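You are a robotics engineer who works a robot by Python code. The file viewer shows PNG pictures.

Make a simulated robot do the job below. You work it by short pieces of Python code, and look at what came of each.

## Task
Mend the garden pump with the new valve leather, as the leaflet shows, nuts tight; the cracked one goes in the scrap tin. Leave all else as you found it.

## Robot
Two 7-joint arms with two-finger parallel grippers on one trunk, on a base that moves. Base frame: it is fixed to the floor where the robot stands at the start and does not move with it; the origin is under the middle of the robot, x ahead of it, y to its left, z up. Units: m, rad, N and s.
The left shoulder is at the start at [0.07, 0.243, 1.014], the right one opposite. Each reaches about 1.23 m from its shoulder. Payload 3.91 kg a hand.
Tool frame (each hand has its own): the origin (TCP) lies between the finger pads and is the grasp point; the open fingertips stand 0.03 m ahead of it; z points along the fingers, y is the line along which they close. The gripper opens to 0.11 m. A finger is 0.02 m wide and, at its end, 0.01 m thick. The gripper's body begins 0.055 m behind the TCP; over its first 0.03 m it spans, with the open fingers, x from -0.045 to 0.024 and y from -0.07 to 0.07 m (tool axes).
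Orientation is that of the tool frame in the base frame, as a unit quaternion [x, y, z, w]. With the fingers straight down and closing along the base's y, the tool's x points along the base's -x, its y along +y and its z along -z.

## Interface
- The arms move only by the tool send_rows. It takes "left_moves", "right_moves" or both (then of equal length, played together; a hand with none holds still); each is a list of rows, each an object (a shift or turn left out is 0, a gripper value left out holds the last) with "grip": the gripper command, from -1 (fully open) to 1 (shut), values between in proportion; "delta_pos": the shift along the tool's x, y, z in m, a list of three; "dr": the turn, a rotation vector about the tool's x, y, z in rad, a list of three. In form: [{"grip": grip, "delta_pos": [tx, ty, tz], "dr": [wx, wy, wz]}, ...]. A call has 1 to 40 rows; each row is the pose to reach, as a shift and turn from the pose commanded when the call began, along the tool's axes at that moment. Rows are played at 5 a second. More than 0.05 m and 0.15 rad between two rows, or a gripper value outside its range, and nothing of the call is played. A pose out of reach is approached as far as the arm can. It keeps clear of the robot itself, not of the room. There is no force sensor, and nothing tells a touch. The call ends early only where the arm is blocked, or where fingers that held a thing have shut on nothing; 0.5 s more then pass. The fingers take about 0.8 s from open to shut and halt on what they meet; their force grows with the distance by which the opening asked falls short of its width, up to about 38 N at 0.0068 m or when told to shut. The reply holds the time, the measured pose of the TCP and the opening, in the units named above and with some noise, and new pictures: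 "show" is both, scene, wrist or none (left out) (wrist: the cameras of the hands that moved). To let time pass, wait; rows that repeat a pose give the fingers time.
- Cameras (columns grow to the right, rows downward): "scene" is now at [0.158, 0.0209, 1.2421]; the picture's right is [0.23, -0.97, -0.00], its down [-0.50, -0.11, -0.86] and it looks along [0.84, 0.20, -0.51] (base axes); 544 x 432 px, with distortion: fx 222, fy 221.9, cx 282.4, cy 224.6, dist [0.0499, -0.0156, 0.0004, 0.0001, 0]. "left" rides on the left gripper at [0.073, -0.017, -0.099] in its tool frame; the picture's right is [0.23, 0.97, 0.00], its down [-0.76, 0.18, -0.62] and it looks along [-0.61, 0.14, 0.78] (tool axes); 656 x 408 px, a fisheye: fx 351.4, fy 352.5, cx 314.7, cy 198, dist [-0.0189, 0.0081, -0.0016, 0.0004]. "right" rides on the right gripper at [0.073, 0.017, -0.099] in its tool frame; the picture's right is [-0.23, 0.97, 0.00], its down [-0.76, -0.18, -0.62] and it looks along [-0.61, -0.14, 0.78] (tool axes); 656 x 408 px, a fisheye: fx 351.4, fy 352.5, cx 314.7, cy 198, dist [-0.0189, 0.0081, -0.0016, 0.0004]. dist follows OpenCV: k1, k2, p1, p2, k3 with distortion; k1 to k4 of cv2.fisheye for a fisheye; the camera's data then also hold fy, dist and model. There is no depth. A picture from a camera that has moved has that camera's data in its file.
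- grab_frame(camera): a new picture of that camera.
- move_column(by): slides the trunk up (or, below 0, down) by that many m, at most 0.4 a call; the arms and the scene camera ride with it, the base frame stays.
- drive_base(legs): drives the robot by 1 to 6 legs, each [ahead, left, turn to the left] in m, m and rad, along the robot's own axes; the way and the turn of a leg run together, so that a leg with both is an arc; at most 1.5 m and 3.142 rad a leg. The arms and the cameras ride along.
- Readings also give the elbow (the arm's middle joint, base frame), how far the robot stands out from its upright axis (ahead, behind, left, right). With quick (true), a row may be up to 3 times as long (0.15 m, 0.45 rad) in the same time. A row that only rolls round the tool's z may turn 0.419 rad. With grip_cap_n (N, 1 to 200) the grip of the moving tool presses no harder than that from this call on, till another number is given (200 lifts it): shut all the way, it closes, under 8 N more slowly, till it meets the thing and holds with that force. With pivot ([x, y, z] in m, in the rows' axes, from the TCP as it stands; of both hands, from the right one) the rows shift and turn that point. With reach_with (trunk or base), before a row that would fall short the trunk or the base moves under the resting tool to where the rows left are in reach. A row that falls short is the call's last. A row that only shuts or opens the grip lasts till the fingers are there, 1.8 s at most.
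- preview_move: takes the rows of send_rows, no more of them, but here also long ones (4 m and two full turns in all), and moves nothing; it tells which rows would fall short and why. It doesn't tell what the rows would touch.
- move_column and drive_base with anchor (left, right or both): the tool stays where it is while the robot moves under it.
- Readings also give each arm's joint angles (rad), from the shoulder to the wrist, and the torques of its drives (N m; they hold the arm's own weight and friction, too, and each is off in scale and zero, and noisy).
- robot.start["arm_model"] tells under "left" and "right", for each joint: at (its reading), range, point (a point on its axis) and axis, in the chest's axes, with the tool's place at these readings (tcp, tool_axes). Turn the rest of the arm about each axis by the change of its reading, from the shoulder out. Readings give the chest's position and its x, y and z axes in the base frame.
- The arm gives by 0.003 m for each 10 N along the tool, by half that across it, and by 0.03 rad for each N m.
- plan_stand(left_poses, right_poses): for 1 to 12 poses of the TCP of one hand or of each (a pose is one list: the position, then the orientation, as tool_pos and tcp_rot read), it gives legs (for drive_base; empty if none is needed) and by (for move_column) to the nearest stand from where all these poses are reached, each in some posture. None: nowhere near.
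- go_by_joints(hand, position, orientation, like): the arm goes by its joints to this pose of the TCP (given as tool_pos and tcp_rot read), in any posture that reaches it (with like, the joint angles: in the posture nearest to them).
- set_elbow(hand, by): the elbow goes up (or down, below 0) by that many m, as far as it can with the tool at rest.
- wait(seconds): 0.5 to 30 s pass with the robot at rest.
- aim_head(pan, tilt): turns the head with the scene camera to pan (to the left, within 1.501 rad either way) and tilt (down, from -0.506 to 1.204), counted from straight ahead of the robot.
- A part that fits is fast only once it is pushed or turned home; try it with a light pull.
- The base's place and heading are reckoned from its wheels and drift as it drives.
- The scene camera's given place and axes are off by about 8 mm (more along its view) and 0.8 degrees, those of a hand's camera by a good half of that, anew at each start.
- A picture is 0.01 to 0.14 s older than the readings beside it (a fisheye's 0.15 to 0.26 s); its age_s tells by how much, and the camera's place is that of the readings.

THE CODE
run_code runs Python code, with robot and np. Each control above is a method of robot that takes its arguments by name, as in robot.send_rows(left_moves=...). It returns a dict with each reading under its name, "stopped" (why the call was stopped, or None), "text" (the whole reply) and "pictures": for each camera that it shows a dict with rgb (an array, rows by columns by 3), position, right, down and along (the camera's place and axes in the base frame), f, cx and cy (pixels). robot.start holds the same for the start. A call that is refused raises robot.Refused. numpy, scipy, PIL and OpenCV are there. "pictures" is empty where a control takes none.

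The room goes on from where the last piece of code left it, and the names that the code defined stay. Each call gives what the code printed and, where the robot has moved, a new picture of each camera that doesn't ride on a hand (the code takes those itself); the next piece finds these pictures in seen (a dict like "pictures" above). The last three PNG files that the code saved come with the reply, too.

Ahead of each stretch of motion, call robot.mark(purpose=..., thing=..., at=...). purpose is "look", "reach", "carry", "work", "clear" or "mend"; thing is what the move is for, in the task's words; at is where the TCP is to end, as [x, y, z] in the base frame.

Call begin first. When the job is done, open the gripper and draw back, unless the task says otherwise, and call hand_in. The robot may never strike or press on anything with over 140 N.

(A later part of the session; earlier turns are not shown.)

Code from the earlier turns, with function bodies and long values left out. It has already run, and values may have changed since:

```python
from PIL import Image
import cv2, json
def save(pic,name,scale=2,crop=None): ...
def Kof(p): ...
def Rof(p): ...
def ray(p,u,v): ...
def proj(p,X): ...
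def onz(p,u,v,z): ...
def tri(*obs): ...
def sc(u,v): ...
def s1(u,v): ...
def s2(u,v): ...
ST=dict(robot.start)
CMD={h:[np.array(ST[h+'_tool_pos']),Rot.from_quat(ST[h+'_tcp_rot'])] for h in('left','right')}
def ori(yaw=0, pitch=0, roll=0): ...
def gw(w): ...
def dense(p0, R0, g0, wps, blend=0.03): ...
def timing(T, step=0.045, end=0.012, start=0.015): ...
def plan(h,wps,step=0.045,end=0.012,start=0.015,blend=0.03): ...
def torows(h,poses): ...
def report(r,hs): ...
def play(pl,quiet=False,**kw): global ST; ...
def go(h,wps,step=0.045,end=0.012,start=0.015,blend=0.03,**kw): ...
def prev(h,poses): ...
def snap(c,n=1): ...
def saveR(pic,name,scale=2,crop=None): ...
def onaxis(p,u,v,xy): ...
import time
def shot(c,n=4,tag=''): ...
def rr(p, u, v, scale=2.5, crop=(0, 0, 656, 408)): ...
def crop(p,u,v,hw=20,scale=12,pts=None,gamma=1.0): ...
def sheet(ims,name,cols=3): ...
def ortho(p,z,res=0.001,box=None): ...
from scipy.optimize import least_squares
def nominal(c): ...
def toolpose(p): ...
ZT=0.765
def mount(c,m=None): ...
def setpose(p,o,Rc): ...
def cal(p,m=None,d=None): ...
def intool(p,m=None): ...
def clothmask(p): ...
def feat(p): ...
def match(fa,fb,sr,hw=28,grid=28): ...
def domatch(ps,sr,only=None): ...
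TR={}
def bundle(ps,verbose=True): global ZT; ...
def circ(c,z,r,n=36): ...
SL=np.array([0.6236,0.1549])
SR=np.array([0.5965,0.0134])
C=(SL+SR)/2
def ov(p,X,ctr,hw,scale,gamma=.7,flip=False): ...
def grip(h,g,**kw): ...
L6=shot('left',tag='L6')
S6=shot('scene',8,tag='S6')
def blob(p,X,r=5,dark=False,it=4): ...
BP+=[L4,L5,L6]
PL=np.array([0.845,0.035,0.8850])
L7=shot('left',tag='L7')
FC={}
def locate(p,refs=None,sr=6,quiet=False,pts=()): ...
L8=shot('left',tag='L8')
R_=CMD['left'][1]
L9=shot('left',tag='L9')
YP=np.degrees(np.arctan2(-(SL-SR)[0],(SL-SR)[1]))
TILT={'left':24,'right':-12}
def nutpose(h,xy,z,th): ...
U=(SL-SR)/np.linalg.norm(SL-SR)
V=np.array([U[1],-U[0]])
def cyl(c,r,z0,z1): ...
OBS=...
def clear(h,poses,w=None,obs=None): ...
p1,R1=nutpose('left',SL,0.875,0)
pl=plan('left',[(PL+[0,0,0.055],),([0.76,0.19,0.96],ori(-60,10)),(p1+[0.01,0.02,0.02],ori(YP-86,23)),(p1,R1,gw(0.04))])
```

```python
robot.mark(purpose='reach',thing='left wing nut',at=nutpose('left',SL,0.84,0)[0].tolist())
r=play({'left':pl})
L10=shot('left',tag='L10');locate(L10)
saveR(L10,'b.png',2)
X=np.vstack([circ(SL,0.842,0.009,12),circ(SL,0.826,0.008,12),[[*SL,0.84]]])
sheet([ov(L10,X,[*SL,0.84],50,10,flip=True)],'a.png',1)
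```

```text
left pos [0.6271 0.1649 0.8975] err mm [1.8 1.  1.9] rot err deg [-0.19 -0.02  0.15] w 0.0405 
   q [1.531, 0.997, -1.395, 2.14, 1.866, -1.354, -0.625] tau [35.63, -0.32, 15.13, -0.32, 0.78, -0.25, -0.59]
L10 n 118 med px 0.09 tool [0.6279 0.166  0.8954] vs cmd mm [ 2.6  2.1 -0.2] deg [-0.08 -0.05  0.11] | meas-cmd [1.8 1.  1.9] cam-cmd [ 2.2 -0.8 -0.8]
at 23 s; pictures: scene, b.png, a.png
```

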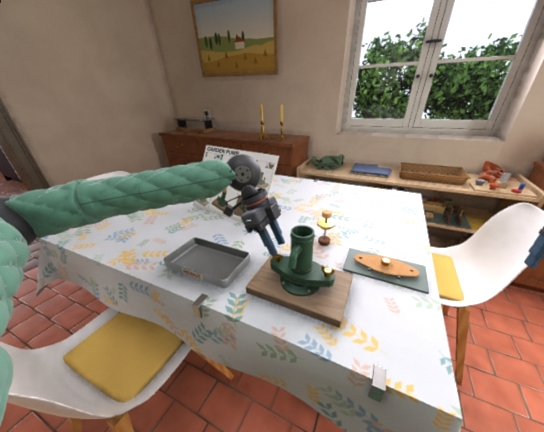

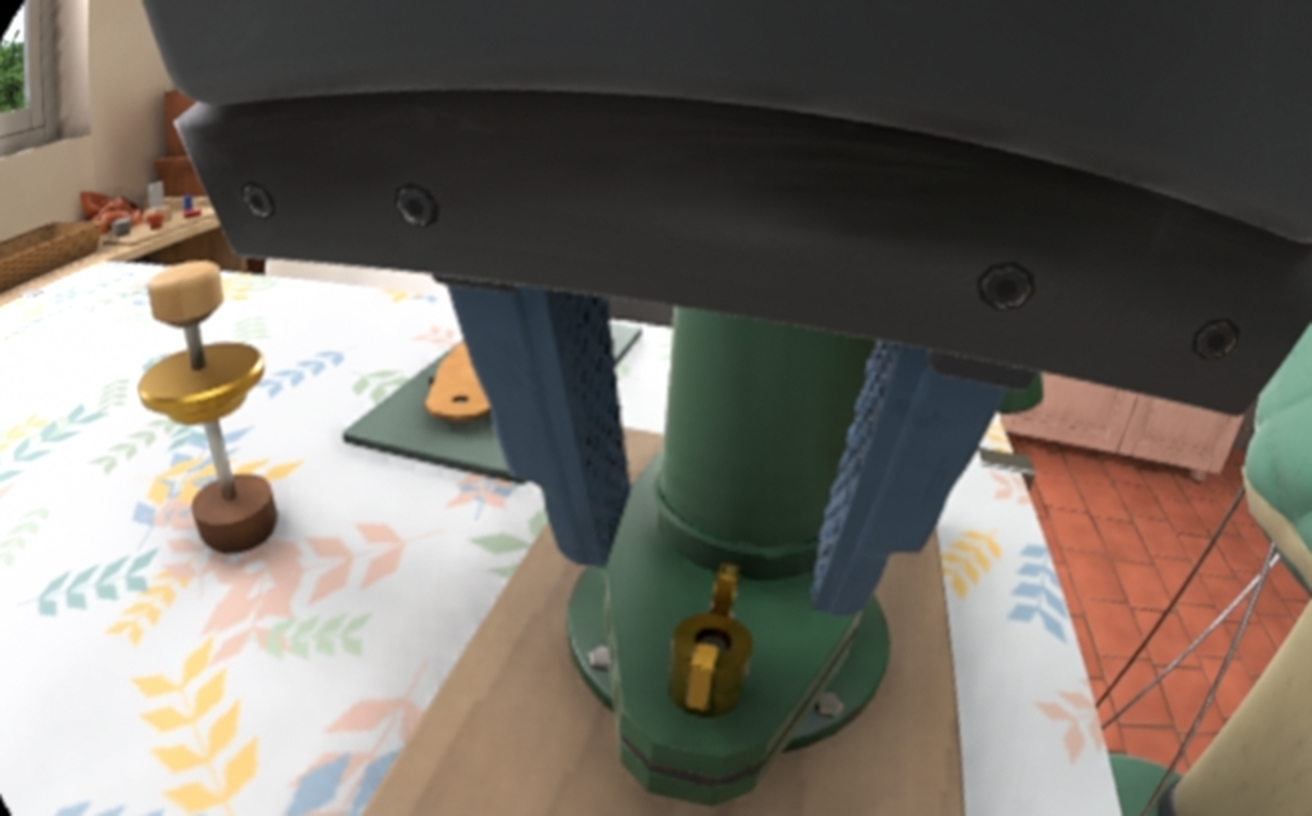

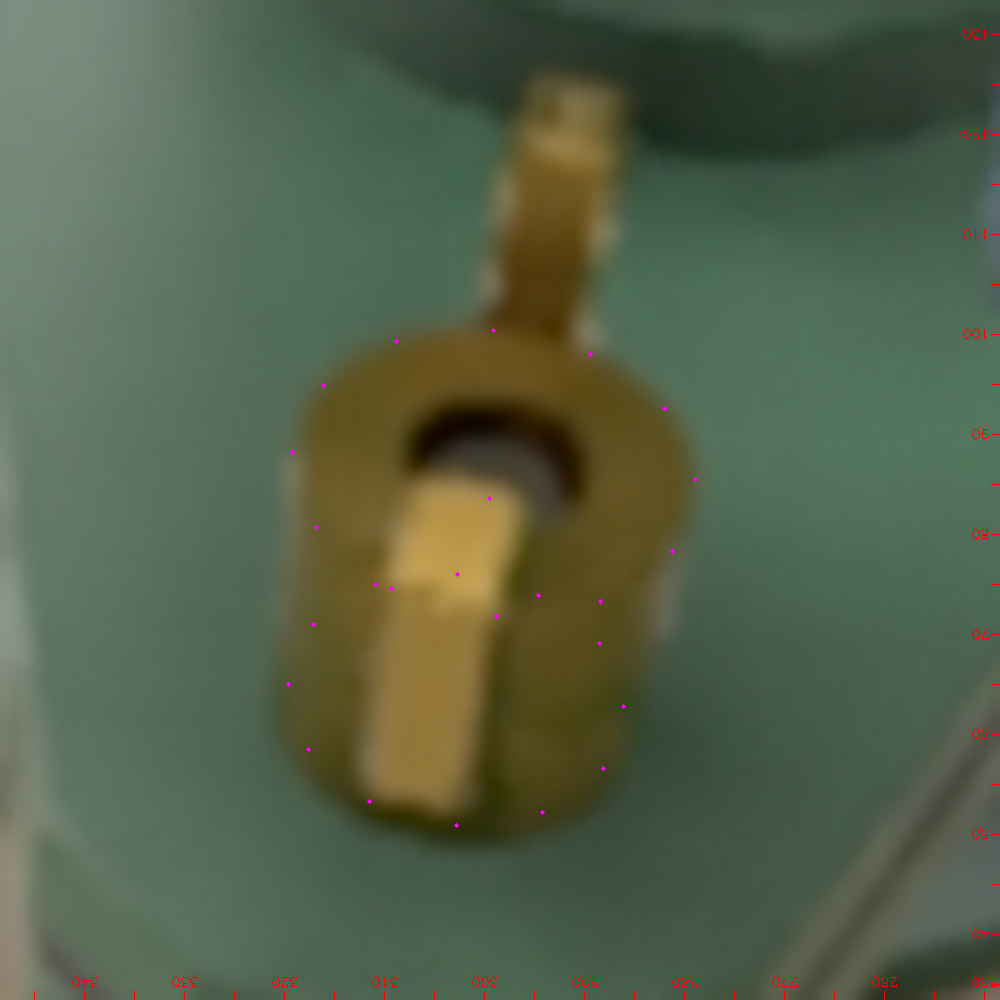

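```python
TR['hubL']['L10']=(298.8,86.8)
BP+=[L9,L10];domatch(BP,6,['L9','L10']);bundle(BP);FC.clear()
t,Rt=locate(L10)
```

```text
ZT 0.7512369675593626 0.0005247843970894457 n 453 med 0.03296795235265622 tips [ 0.1 -0.2  0.4  0.  -0.1 -0.5 -0.1 -0.   0.5  0.2 -0.3  0.4 -0.1 -0.1 -0.1 -0.2  0.1 -0.3 -0.  -0.   0.1  0.7]
left [-6.6  7.5  3.9 -9.4  1.7 -1.7] +- [0.2 0.2 0.3 0.9 1.1 1. ]
right [-2.2  2.2  2.9 -3.6 -2.6  1.6] +- [0.4 0.5 0.4 2.9 3.1 1.8]
scene [  2.2  11.3  -1.4   2.6 -10.4   2.3] +- [2.7 2.2 1.7 2.9 3.2 1.9]
L0 [ 0.2 -0.7 -0.4 -1.1  0.   0.5]
L1 [-0.9 -0.2  0.6 -0.6  0.3 -0.7]
L2 [ 0.2 -0.1 -0.3  0.4 -0.1 -0. ]
L3 [-0.4  0.  -0.2  1.  -0.1 -0.9]
R0 [-0.3 -0.1 -0.3 -0.4  0.   0.6]
S1 [-0.  -0.  -0.   0.1 -0.   0.1]
L4 [ 0.3 -0.1  2.2  1.1 -1.7  0.1]
L5 [ 0.3  0.4 -0.  -0.3  0.4  0.6]
L6 [ 0.5  0.1 -1.3 -1.   0.7 -0. ]
L9 [ 0.2 -0.4  0.1 -0.2 -0.2 -0. ]
L10 [-0.1  1.1 -0.3  0.6 -0.8  0.5]
studL [0.6231 0.1546 0.8406] [0.1 0.1 0.3 0.1 0.1]
studR [0.5958 0.0131 0.8409] [0.1 0.1 0.4 0.1 0.3]
hubL [0.6228 0.1547 0.843 ] [0.2 0.1 0.3]
hubR [0.5958 0.0133 0.8426] [0.1 0.2 0.2]
newholeR [ 0.7331 -0.2274  0.7707] [0.2 0.  0.2 0.3 0.5 0.1 0.4]
newholeL [ 0.7601 -0.0862  0.7708] [0.3 0.1 0.1]
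L10 n 133 med px 0.08 tool [0.6276 0.1654 0.8953] vs cmd mm [ 2.3  1.5 -0.3] deg [-0.17 -0.03  0.1 ] | meas-cmd [1.8 1.  1.9] cam-cmd [ 2.2 -0.8 -0.8]
at 23 s; pictures: none, as the robot has not moved
```

```python
SL=np.array([0.6230,0.1546]);SR=np.array([0.5958,0.0132]);C=(SL+SR)/2
STUD={'left':SL,'right':SR};OFF={'left':np.array([-0.0016,-0.001]),'right':np.zeros(2)}
def nutmodel(xy,zb,ang):
    a=np.radians(YP+90+ang);d=np.array([np.cos(a),np.sin(a)]);n=np.array([-d[1],d[0]])
    W=[[*(xy+s*d*r+k*n*0.0024),zb+z] for s in(-1,1) for k in(-1,1) for r,z in((0.0125,0.026),(0.0175,0.0245),(0.016,0.008))]
    return np.vstack([circ(xy,zb+0.016,0.0088,16),circ(xy,zb,0.0088,16),W])
def nview(p,xy,zb,ang,hw=55,scale=8): return ov(p,nutmodel(np.array(xy),zb,ang),[*xy,zb+0.012],hw,scale,gamma=.6,flip=True)
p1,R1=nutpose('left',SL+OFF['left'],0.8405,0)
r=go('left',[(p1,R1,gw(0.034))],end=0.006)
L11=shot('left',tag='L11');locate(L11)
sheet([nview(L11,SL,0.8265,0)],'a.png',1);saveR(L11,'b.png',2)
```

```text
left pos [0.6237 0.16   0.8617] err mm [ 0.6 -2.6  0.6] rot err deg [0.09 0.18 0.02] w 0.0333 
   q [1.485, 0.997, -1.412, 2.15, 1.817, -1.323, -0.627] tau [35.17, 1.1, 16.06, 0.34, 0.65, -0.33, -0.46]
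L11 n 166 med px 0.05 tool [0.6256 0.162  0.8598] vs cmd mm [ 2.5 -0.5 -1.3] deg [-0.06  0.1   0.03] | meas-cmd [ 0.6 -2.6  0.6] cam-cmd [ 0.4 -1.4 -1.5]
at 24 s; pictures: scene, a.png, b.png
```

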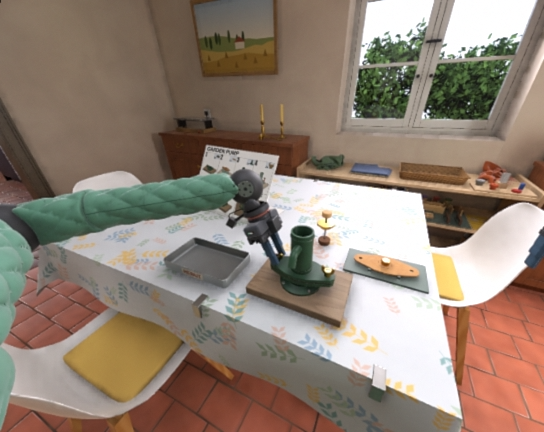

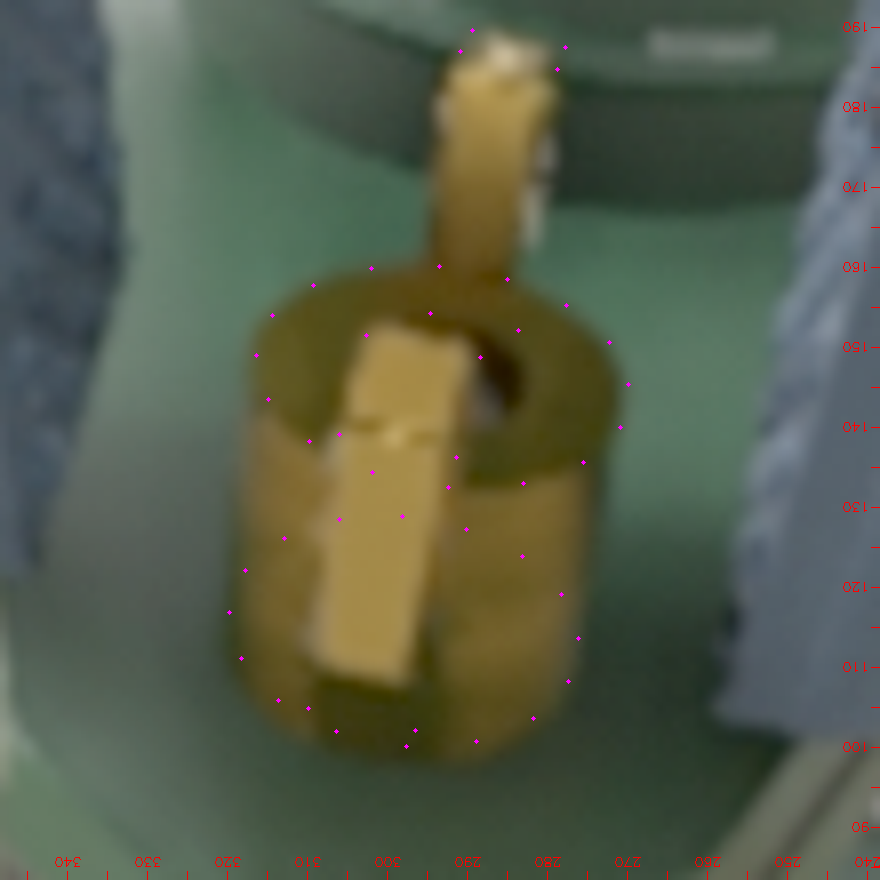

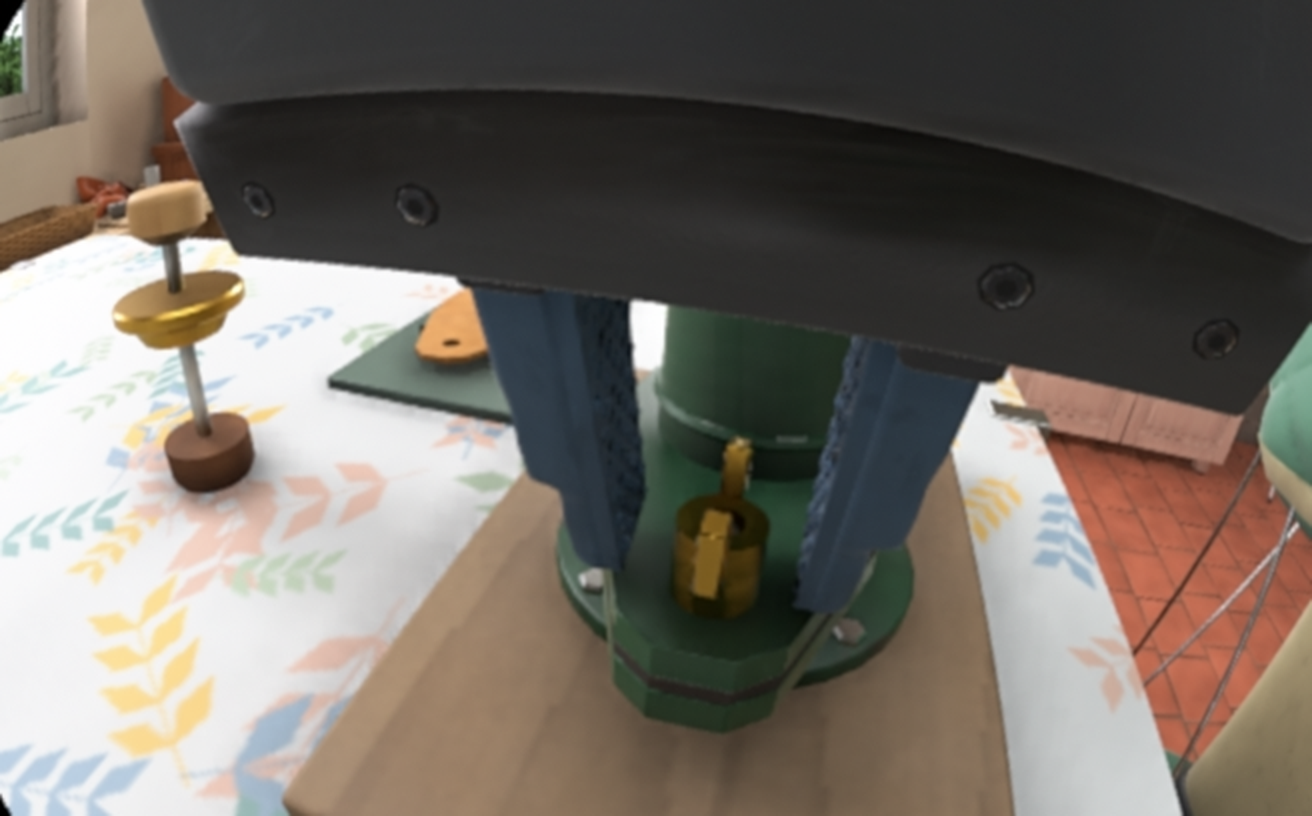

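```python
OFF['left']=np.array([-0.0016,0.0])
def arc(h,t0,t1,z0,z1,g,dmax=8.4,xy=None):
    xy=STUD[h]+OFF[h] if xy is None else xy
    n=int(np.ceil(abs(t1-t0)/dmax)); return [(*nutpose(h,xy,z0+(z1-z0)*u,t0+(t1-t0)*u),g) for u in np.arange(1,n+1)/n]
robot.mark(purpose='work',thing='left wing nut',at=nutpose('left',SL,0.841,45)[0].tolist())
r=play({'left':[(*nutpose('left',SL+OFF['left'],0.8405,0),1)]},grip_cap_n=200)
L12=shot('left',tag='L12');locate(L12)
r=play({'left':arc('left',0,45,0.8405,0.841,1,6.5)})
L13=shot('left',tag='L13');locate(L13);S13=shot('scene',6)
sheet([nview(L12,SL,0.8265,0),nview(L13,SL,0.8265,45)],'a.png',2);saveR(L13,'b.png',2);save(S13,'c.png',8,(230,190,360,330))
```

```text
left pos [0.6228 0.1626 0.8617] err mm [-0.3 -1.   0.6] rot err deg [0.09 0.36 0.06] w 0.0168 
   q [1.484, 0.998, -1.412, 2.15, 1.819, -1.325, -0.628] tau [33.83, 2.24, 16.96, -2.35, -0.1, -0.51, -0.49]
L12 n 172 med px 0.04 tool [0.6249 0.1633 0.8597] vs cmd mm [ 1.8 -0.3 -1.4] deg [0.01 0.19 0.03] | meas-cmd [-0.3 -1.   0.6] cam-cmd [-0.3 -0.9 -1.9]
left pos [0.6176 0.1608 0.8618] err mm [ 1.3 -1.4  0.2] rot err deg [-0.02 -0.26  0.29] w 0.0168 
   q [1.532, 1.038, -1.461, 2.297, 1.473, -1.232, 0.305] tau [30.77, 1.96, 13.06, -0.08, 0.67, -1.36, -0.58]
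L13 n 8 med px 0.09 tool [0.6243 0.1514 0.8627] vs cmd mm [  8.1 -10.8   1.2] deg [-0.23 -0.22  2.98] | meas-cmd [ 1.3 -1.4  0.2] cam-cmd [ 1.6 -2.2 -1.7]
at 26 s; pictures: scene, a.png, b.png, c.png
```

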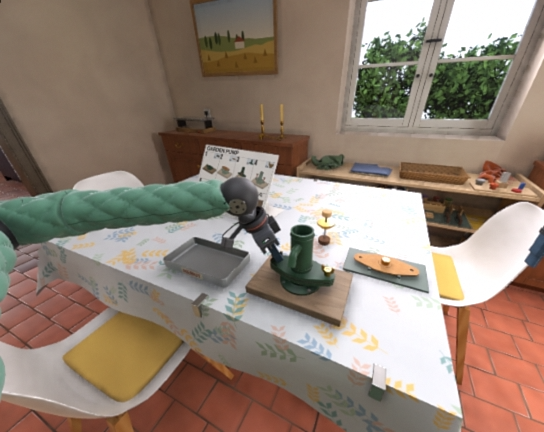

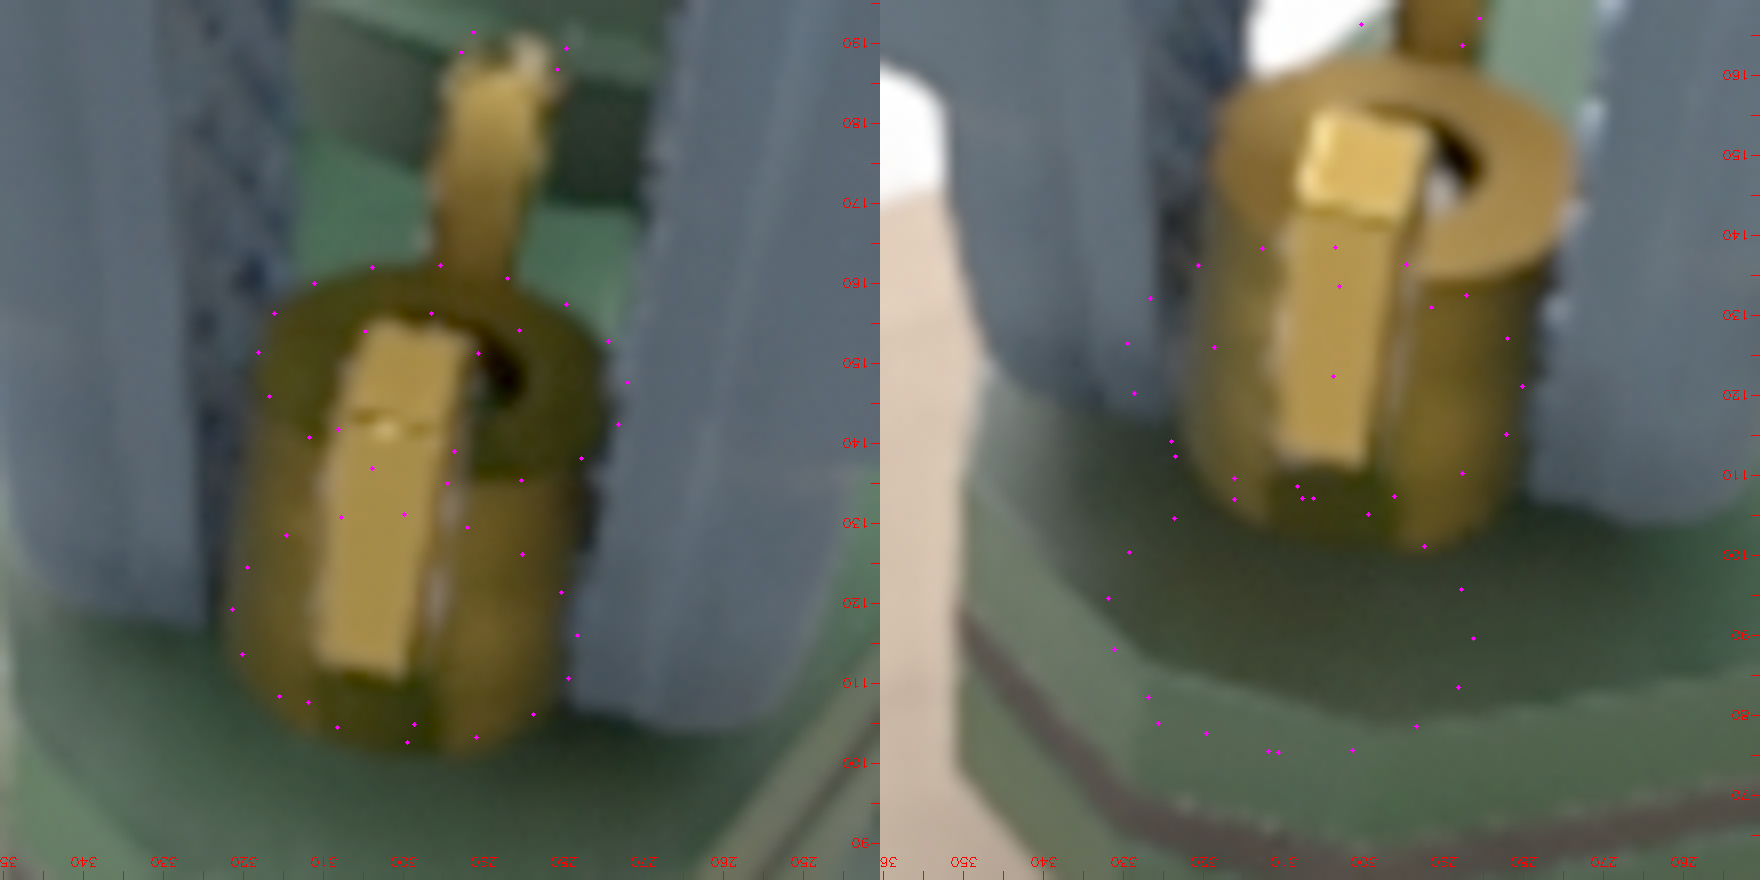

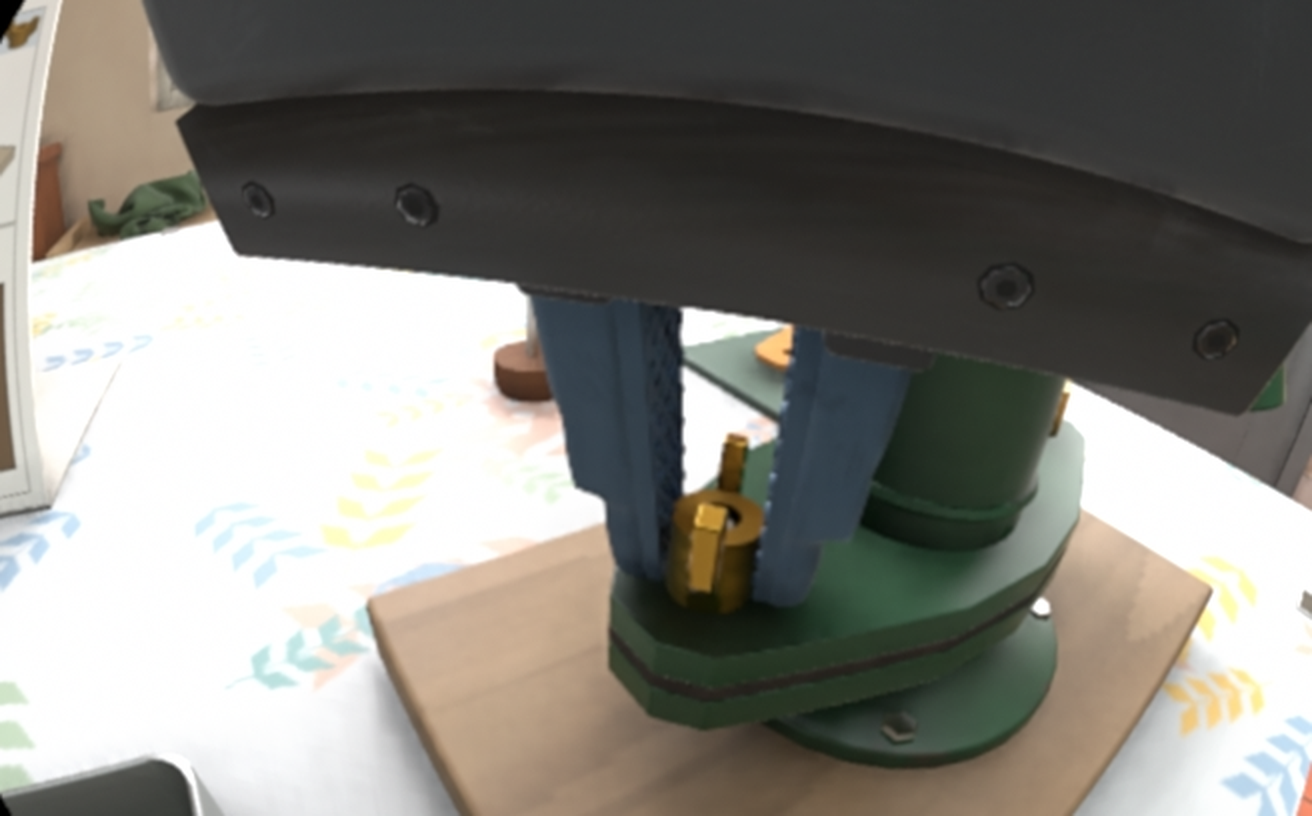

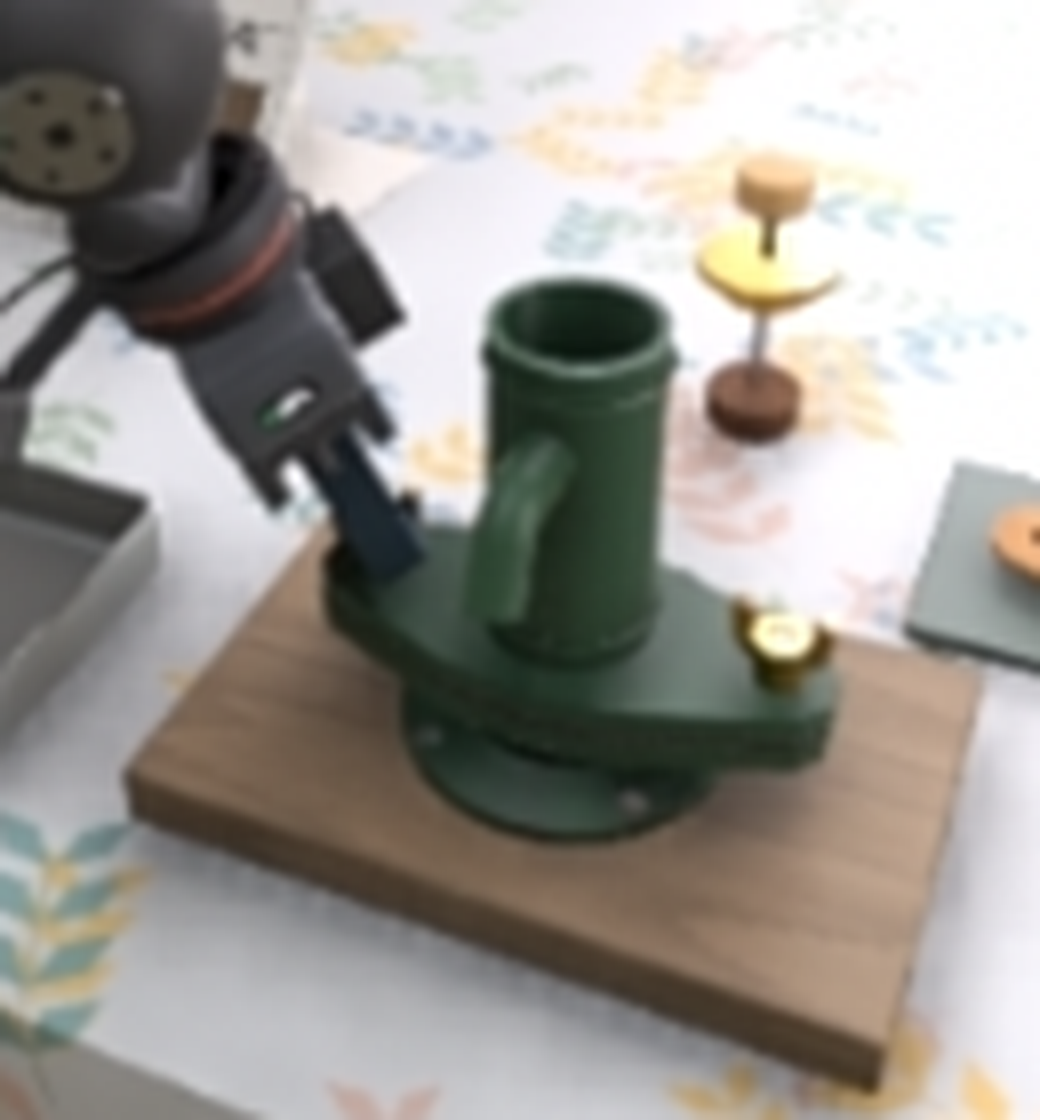

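```python
def locate(p,refs=None,sr=5,quiet=False,pts=()):
    refs=refs or [q for q in BP if q['cam']!='scene' and q is not p]
    f=feat(p);XS=[];DS=[]
    for q in refs:
        if q['tag'] not in FC: FC[q['tag']]=feat(q)
        m=match(f,FC[q['tag']],sr,hw=20,grid=16)
        if len(m):
            c=cal(q);d=m[:,3:]@Rof(c).T;XS.append(c['position']+d*((ZT-c['position'][2])/d[:,2])[:,None]);DS.append(m[:,:3])
    for X,uv in pts:
        for k in range(4): XS.append(np.array([X]));DS.append(np.array([ray(p,*uv)[1]@Rof(p)]))
    n=sum(len(x) for x in XS);med=-1
    if n>=12 or len(pts):
        XS=np.vstack(XS);DS=np.vstack(DS)
        def e(d):
            c=cal(p,None,d);v=(XS-c['position'])@Rof(c);v/=np.linalg.norm(v,axis=1)[:,None];return (np.cross(v,DS)*p['f']).ravel()
        def rs(d):
            r1=e(d)/.5; return np.r_[np.sign(r1)*np.sqrt(np.log1p(r1**2)),d/([.001]*3+[.002]*3)]
        s=least_squares(rs,np.zeros(6),x_scale=1e-3);p['d']=s.x;med=np.median(abs(e(s.x)))
    t,Rt=cal(p)['tool']
    if not quiet: print(p['tag'],'n',n,'med px %.2f'%med,'tool',t,'vs cmd mm',np.round((t-p['cmd'][0])*1e3,1),'deg',np.round(np.degrees((Rt*p['cmd'][1].inv()).as_rotvec()),2),'| meas-cmd',np.round((p['meas'][0]-p['cmd'][0])*1e3,1),'cam-cmd',np.round((2*p['tp'][0]-p['meas'][0]-p['cmd'][0])*1e3,1))
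    return t,Rt
L13['d']=np.zeros(6)
def PW(u,v,z): return np.r_[C+u*U+v*V,z]
BC=[PW(a*0.13,b*0.085,0.7715) for a in(-1,1) for b in(-1,1)]
def full(p,X,name,scale=2,gamma=0.8):
    a=cv2.resize((255*(p['rgb']/255.)**gamma).astype(np.uint8),None,fx=scale,fy=scale,interpolation=cv2.INTER_CUBIC)
    if X is not None:
        for q in proj(cal(p),X): cv2.circle(a,(int(round((q[0]+.5)*scale)),int(round((q[1]+.5)*scale))),1,(255,0,255),-1)
    Image.fromarray(a if p['cam']=='scene' else a[::-1,::-1]).save(name)
full(L13,np.vstack([BC,nutmodel(SL,0.8265,45),circ(C,0.826,0.029),circ(PL,ZT,0.021)]),'a.png',2.5)
def shift(a,b,box):
    x0,y0,x1,y1=box;g=lambda p:cv2.cvtColor(p['rgb'],cv2.COLOR_RGB2GRAY).astype(np.float32)[y0:y1,x0:x1]
    cc,W=cv2.findTransformECC(g(a),g(b),np.eye(2,3,dtype=np.float32),cv2.MOTION_TRANSLATION,(3,50,1e-5),None,1);return np.round(W[:,2],2)
def boardcheck(S): print('board L',shift(S6,S,(240,282,262,300)),'board R',shift(S6,S,(328,312,350,332)),'clip',shift(S6,S,(362,360,394,404)),'clip2',shift(S6,S,(186,288,214,320)))
boardcheck(S13)
```

```text
board L [ 0.14 -0.9 ] board R [ 0.15 -0.96] clip [ 0.57 -0.76] clip2 [-0.06 -0.67]
at 26 s; pictures: a.png
```

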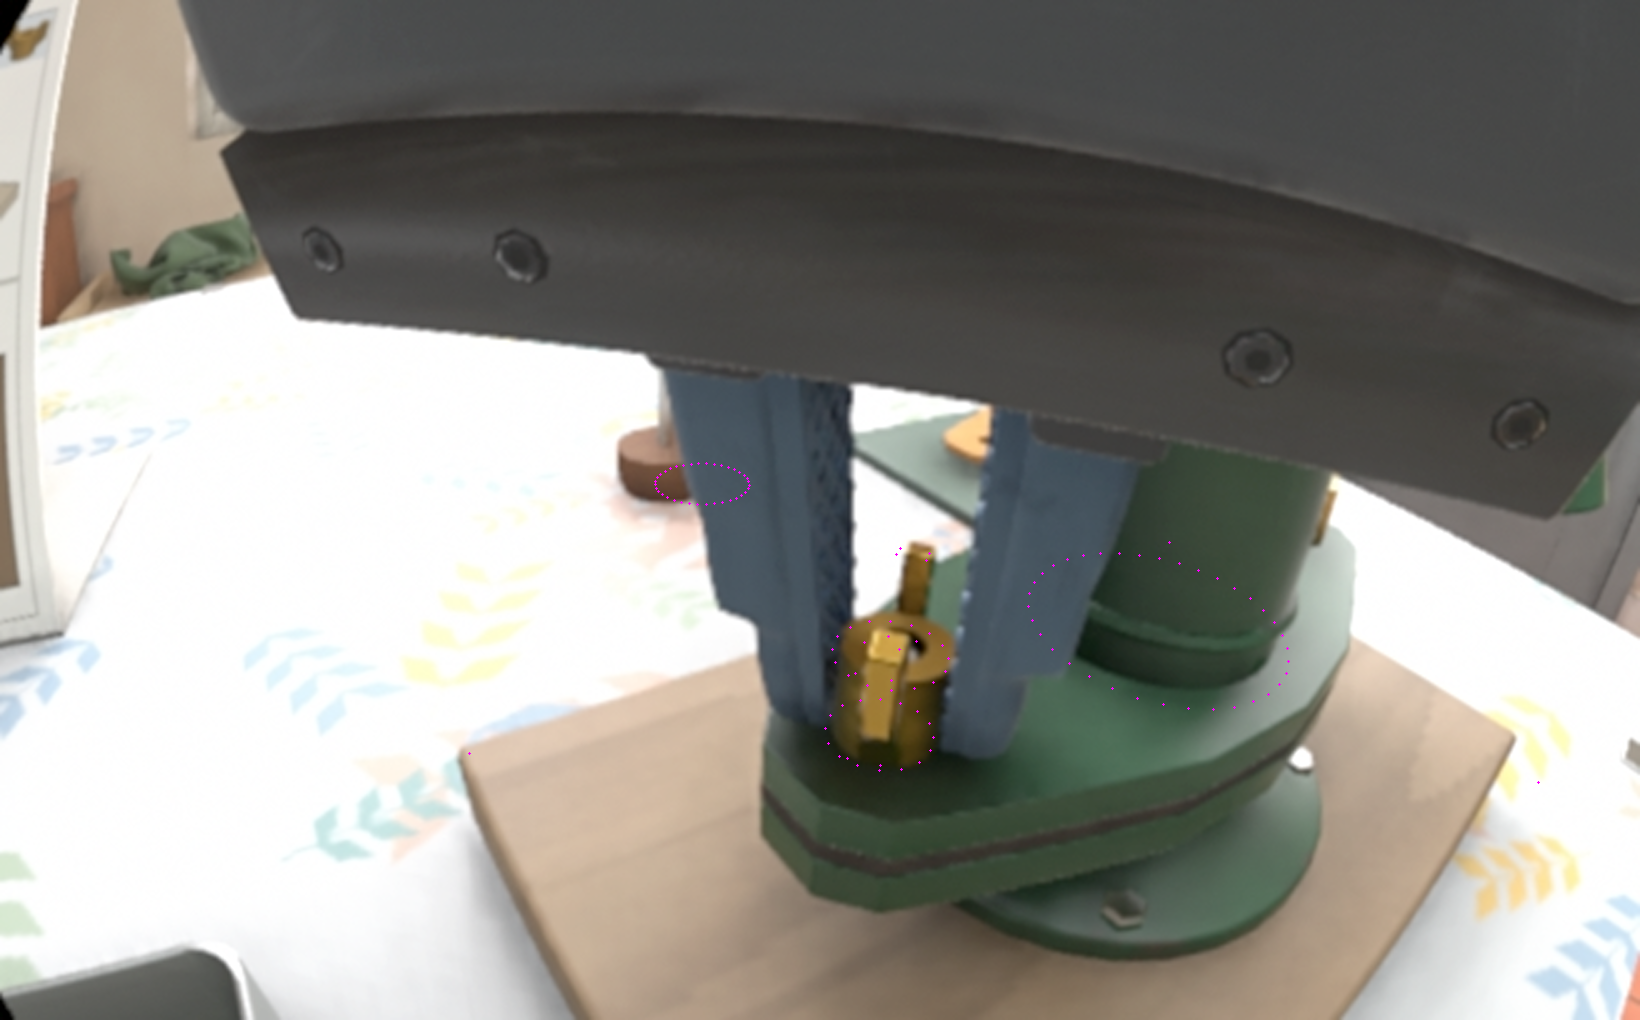

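```python
L14=shot('left',tag='L14');locate(L14);print(L14['age_s'],L13['age_s'],L14['position'],L13['position'])
full(L14,np.vstack([BC,nutmodel(SL,0.8265,45),circ(C,0.826,0.029),circ(PL,ZT,0.021)]),'a.png',2.5)
```

```text
L14 n 4 med px -1.00 tool [0.6177 0.1604 0.8608] vs cmd mm [ 1.5 -1.8 -0.7] deg [-0.1  -0.29  0.28] | meas-cmd [ 1.3 -1.4  0.2] cam-cmd [ 1.6 -2.2 -1.7]
0.242 0.242 [0.543  0.2388 0.9199] [0.543  0.2388 0.9199]
at 26 s; pictures: a.png
```

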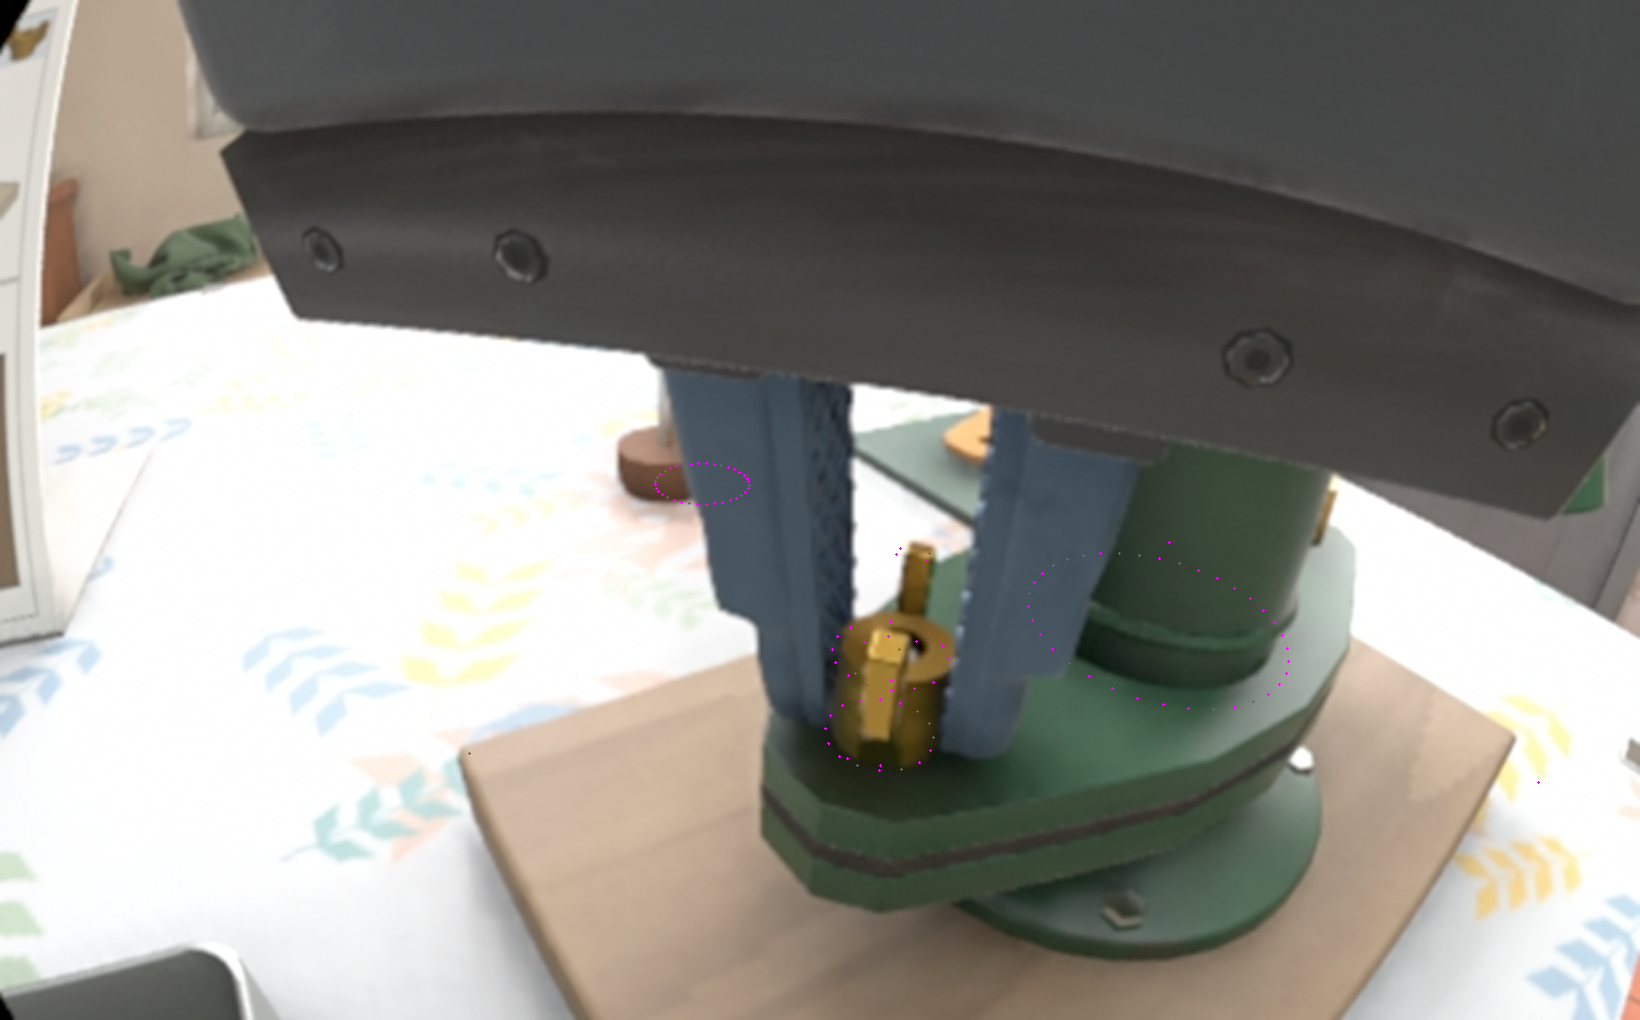

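```python
time.sleep(0.5); q=snap('left'); print(q['age_s'],q['position'],np.abs(q['rgb'].astype(int)-L14['rgb']).mean())
if q['age_s']==L14['age_s']:
    r=robot.wait(seconds=0.5);ST.update(r);report(r,['left'])
L14=shot('left',tag='L14');locate(L14);print(L14['age_s'],L14['position'])
full(L14,np.vstack([BC,nutmodel(SL,0.8265,45),circ(C,0.826,0.029),circ(PL,ZT,0.021)]),'a.png',2.5)
```

```text
0.242 [0.543  0.2388 0.9199] 3.8779479017216643
left pos [0.6176 0.1608 0.8618] err mm [ 1.3 -1.4  0.2] rot err deg [-0.02 -0.26  0.29] w 0.0168 
   q [1.532, 1.038, -1.461, 2.297, 1.473, -1.232, 0.307] tau [29.8, 2.26, 12.17, 0.73, 0.43, -1.62, -0.46]
L14 n 139 med px 0.04 tool [0.6178 0.162  0.8603] vs cmd mm [ 1.6 -0.1 -1.3] deg [-0.19 -0.3   0.32] | meas-cmd [ 1.3 -1.4  0.2] cam-cmd [ 1.6 -2.1 -1.7]
0.253 [0.543  0.2389 0.9199]
at 27 s; pictures: scene, a.png
```

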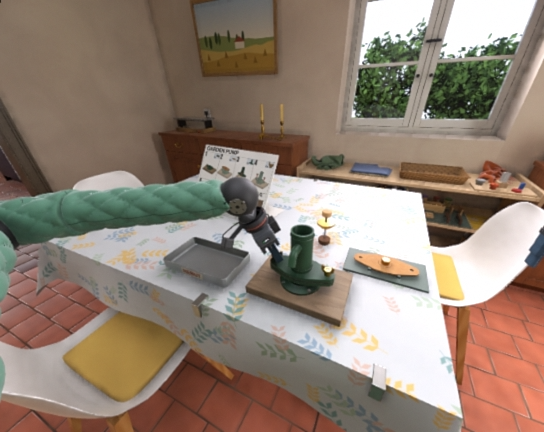

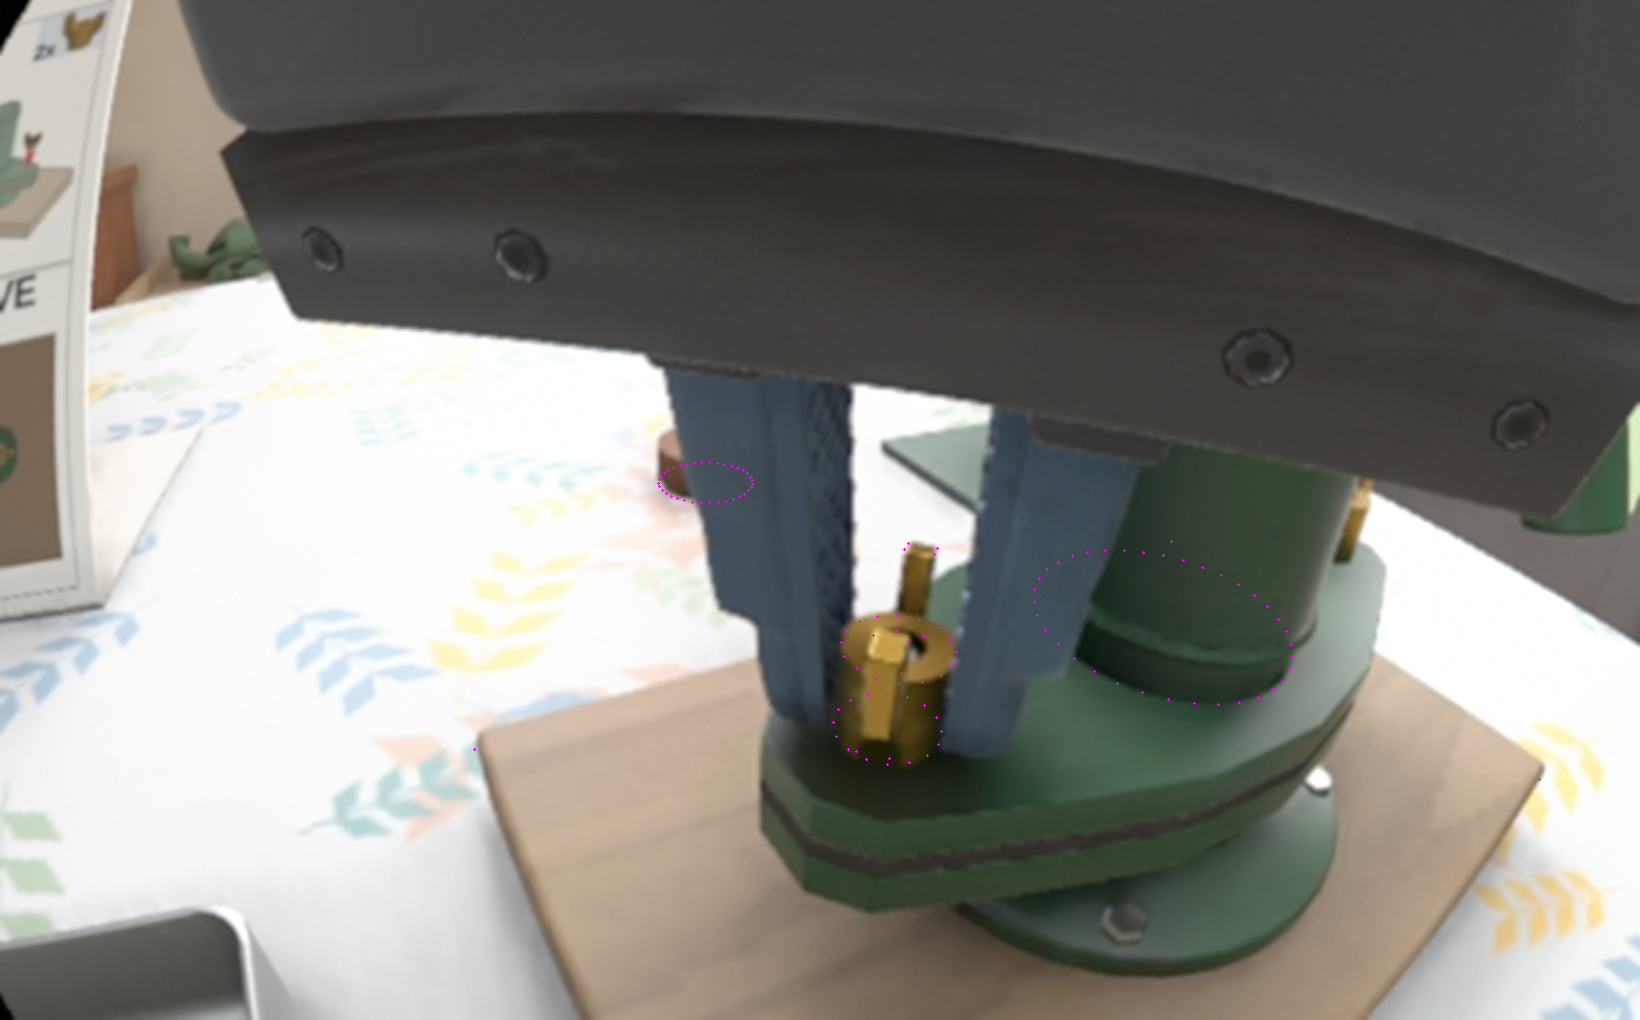

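```python
def arc(h,t0,t1,z0,z1,g,dmax=8.5,xy=None,ease=True):
    xy=STUD[h]+OFF[h] if xy is None else xy
    T=abs(t1-t0); tail=[4.0,0.6] if ease else []
    n=int(np.ceil((T-sum(tail))/dmax)); us=np.cumsum([(T-sum(tail))/n]*n+tail)/T
    return [(*nutpose(h,xy,z0+(z1-z0)*u,t0+(t1-t0)*u),g) for u in us]
def hold(pose,g): return [(pose[0],pose[1],g)]
GO=gw(0.047)
def stroke(h,ta,tb,z0,z1,tfrom=None,zfrom=None,dmax=8.5):
    back=arc(h,tb if tfrom is None else tfrom,ta,z0 if zfrom is None else zfrom,z0,GO,ease=False)
    r=play({h:hold(CMD[h],GO)+back+hold(back[-1],1)})
    if r['stopped']: return r
    return play({h:arc(h,ta,tb,z0,z1,1,dmax)})
r=stroke('left',-45,45,0.8415,0.843)
L15=shot('left',tag='L15');locate(L15)
sheet([nview(L14,SL,0.8265,45,70,6),nview(L15,SL,0.8265,135,70,6)],'a.png',2);saveR(L15,'b.png',2)
```

```text
left pos [0.6294 0.1593 0.8632] err mm [ 0.4 -0.4  1.1] rot err deg [ 0.05 -0.07  0.08] w 0.0321 
   q [1.487, 0.885, -1.415, 2.021, 1.969, -1.6, -1.388] tau [38.79, -1.9, 16.05, -1.72, 0.57, -0.1, -0.26]
left pos [0.6162 0.1632 0.8631] err mm [-0.1  1.  -0.5] rot err deg [ 0.2  -0.13  0.19] w 0.0321 
   q [1.524, 1.037, -1.461, 2.297, 1.468, -1.236, 0.304] tau [34.3, -1.4, 16.66, 2.73, 0.98, -0.29, -0.35]
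L15 n 111 med px 0.04 tool [0.617  0.1632 0.8612] vs cmd mm [ 0.8  1.  -2.3] deg [ 0.06 -0.16  0.13] | meas-cmd [-0.1  1.  -0.5] cam-cmd [ 0.3  0.7 -2.1]
at 34 s; pictures: scene, a.png, b.png
```

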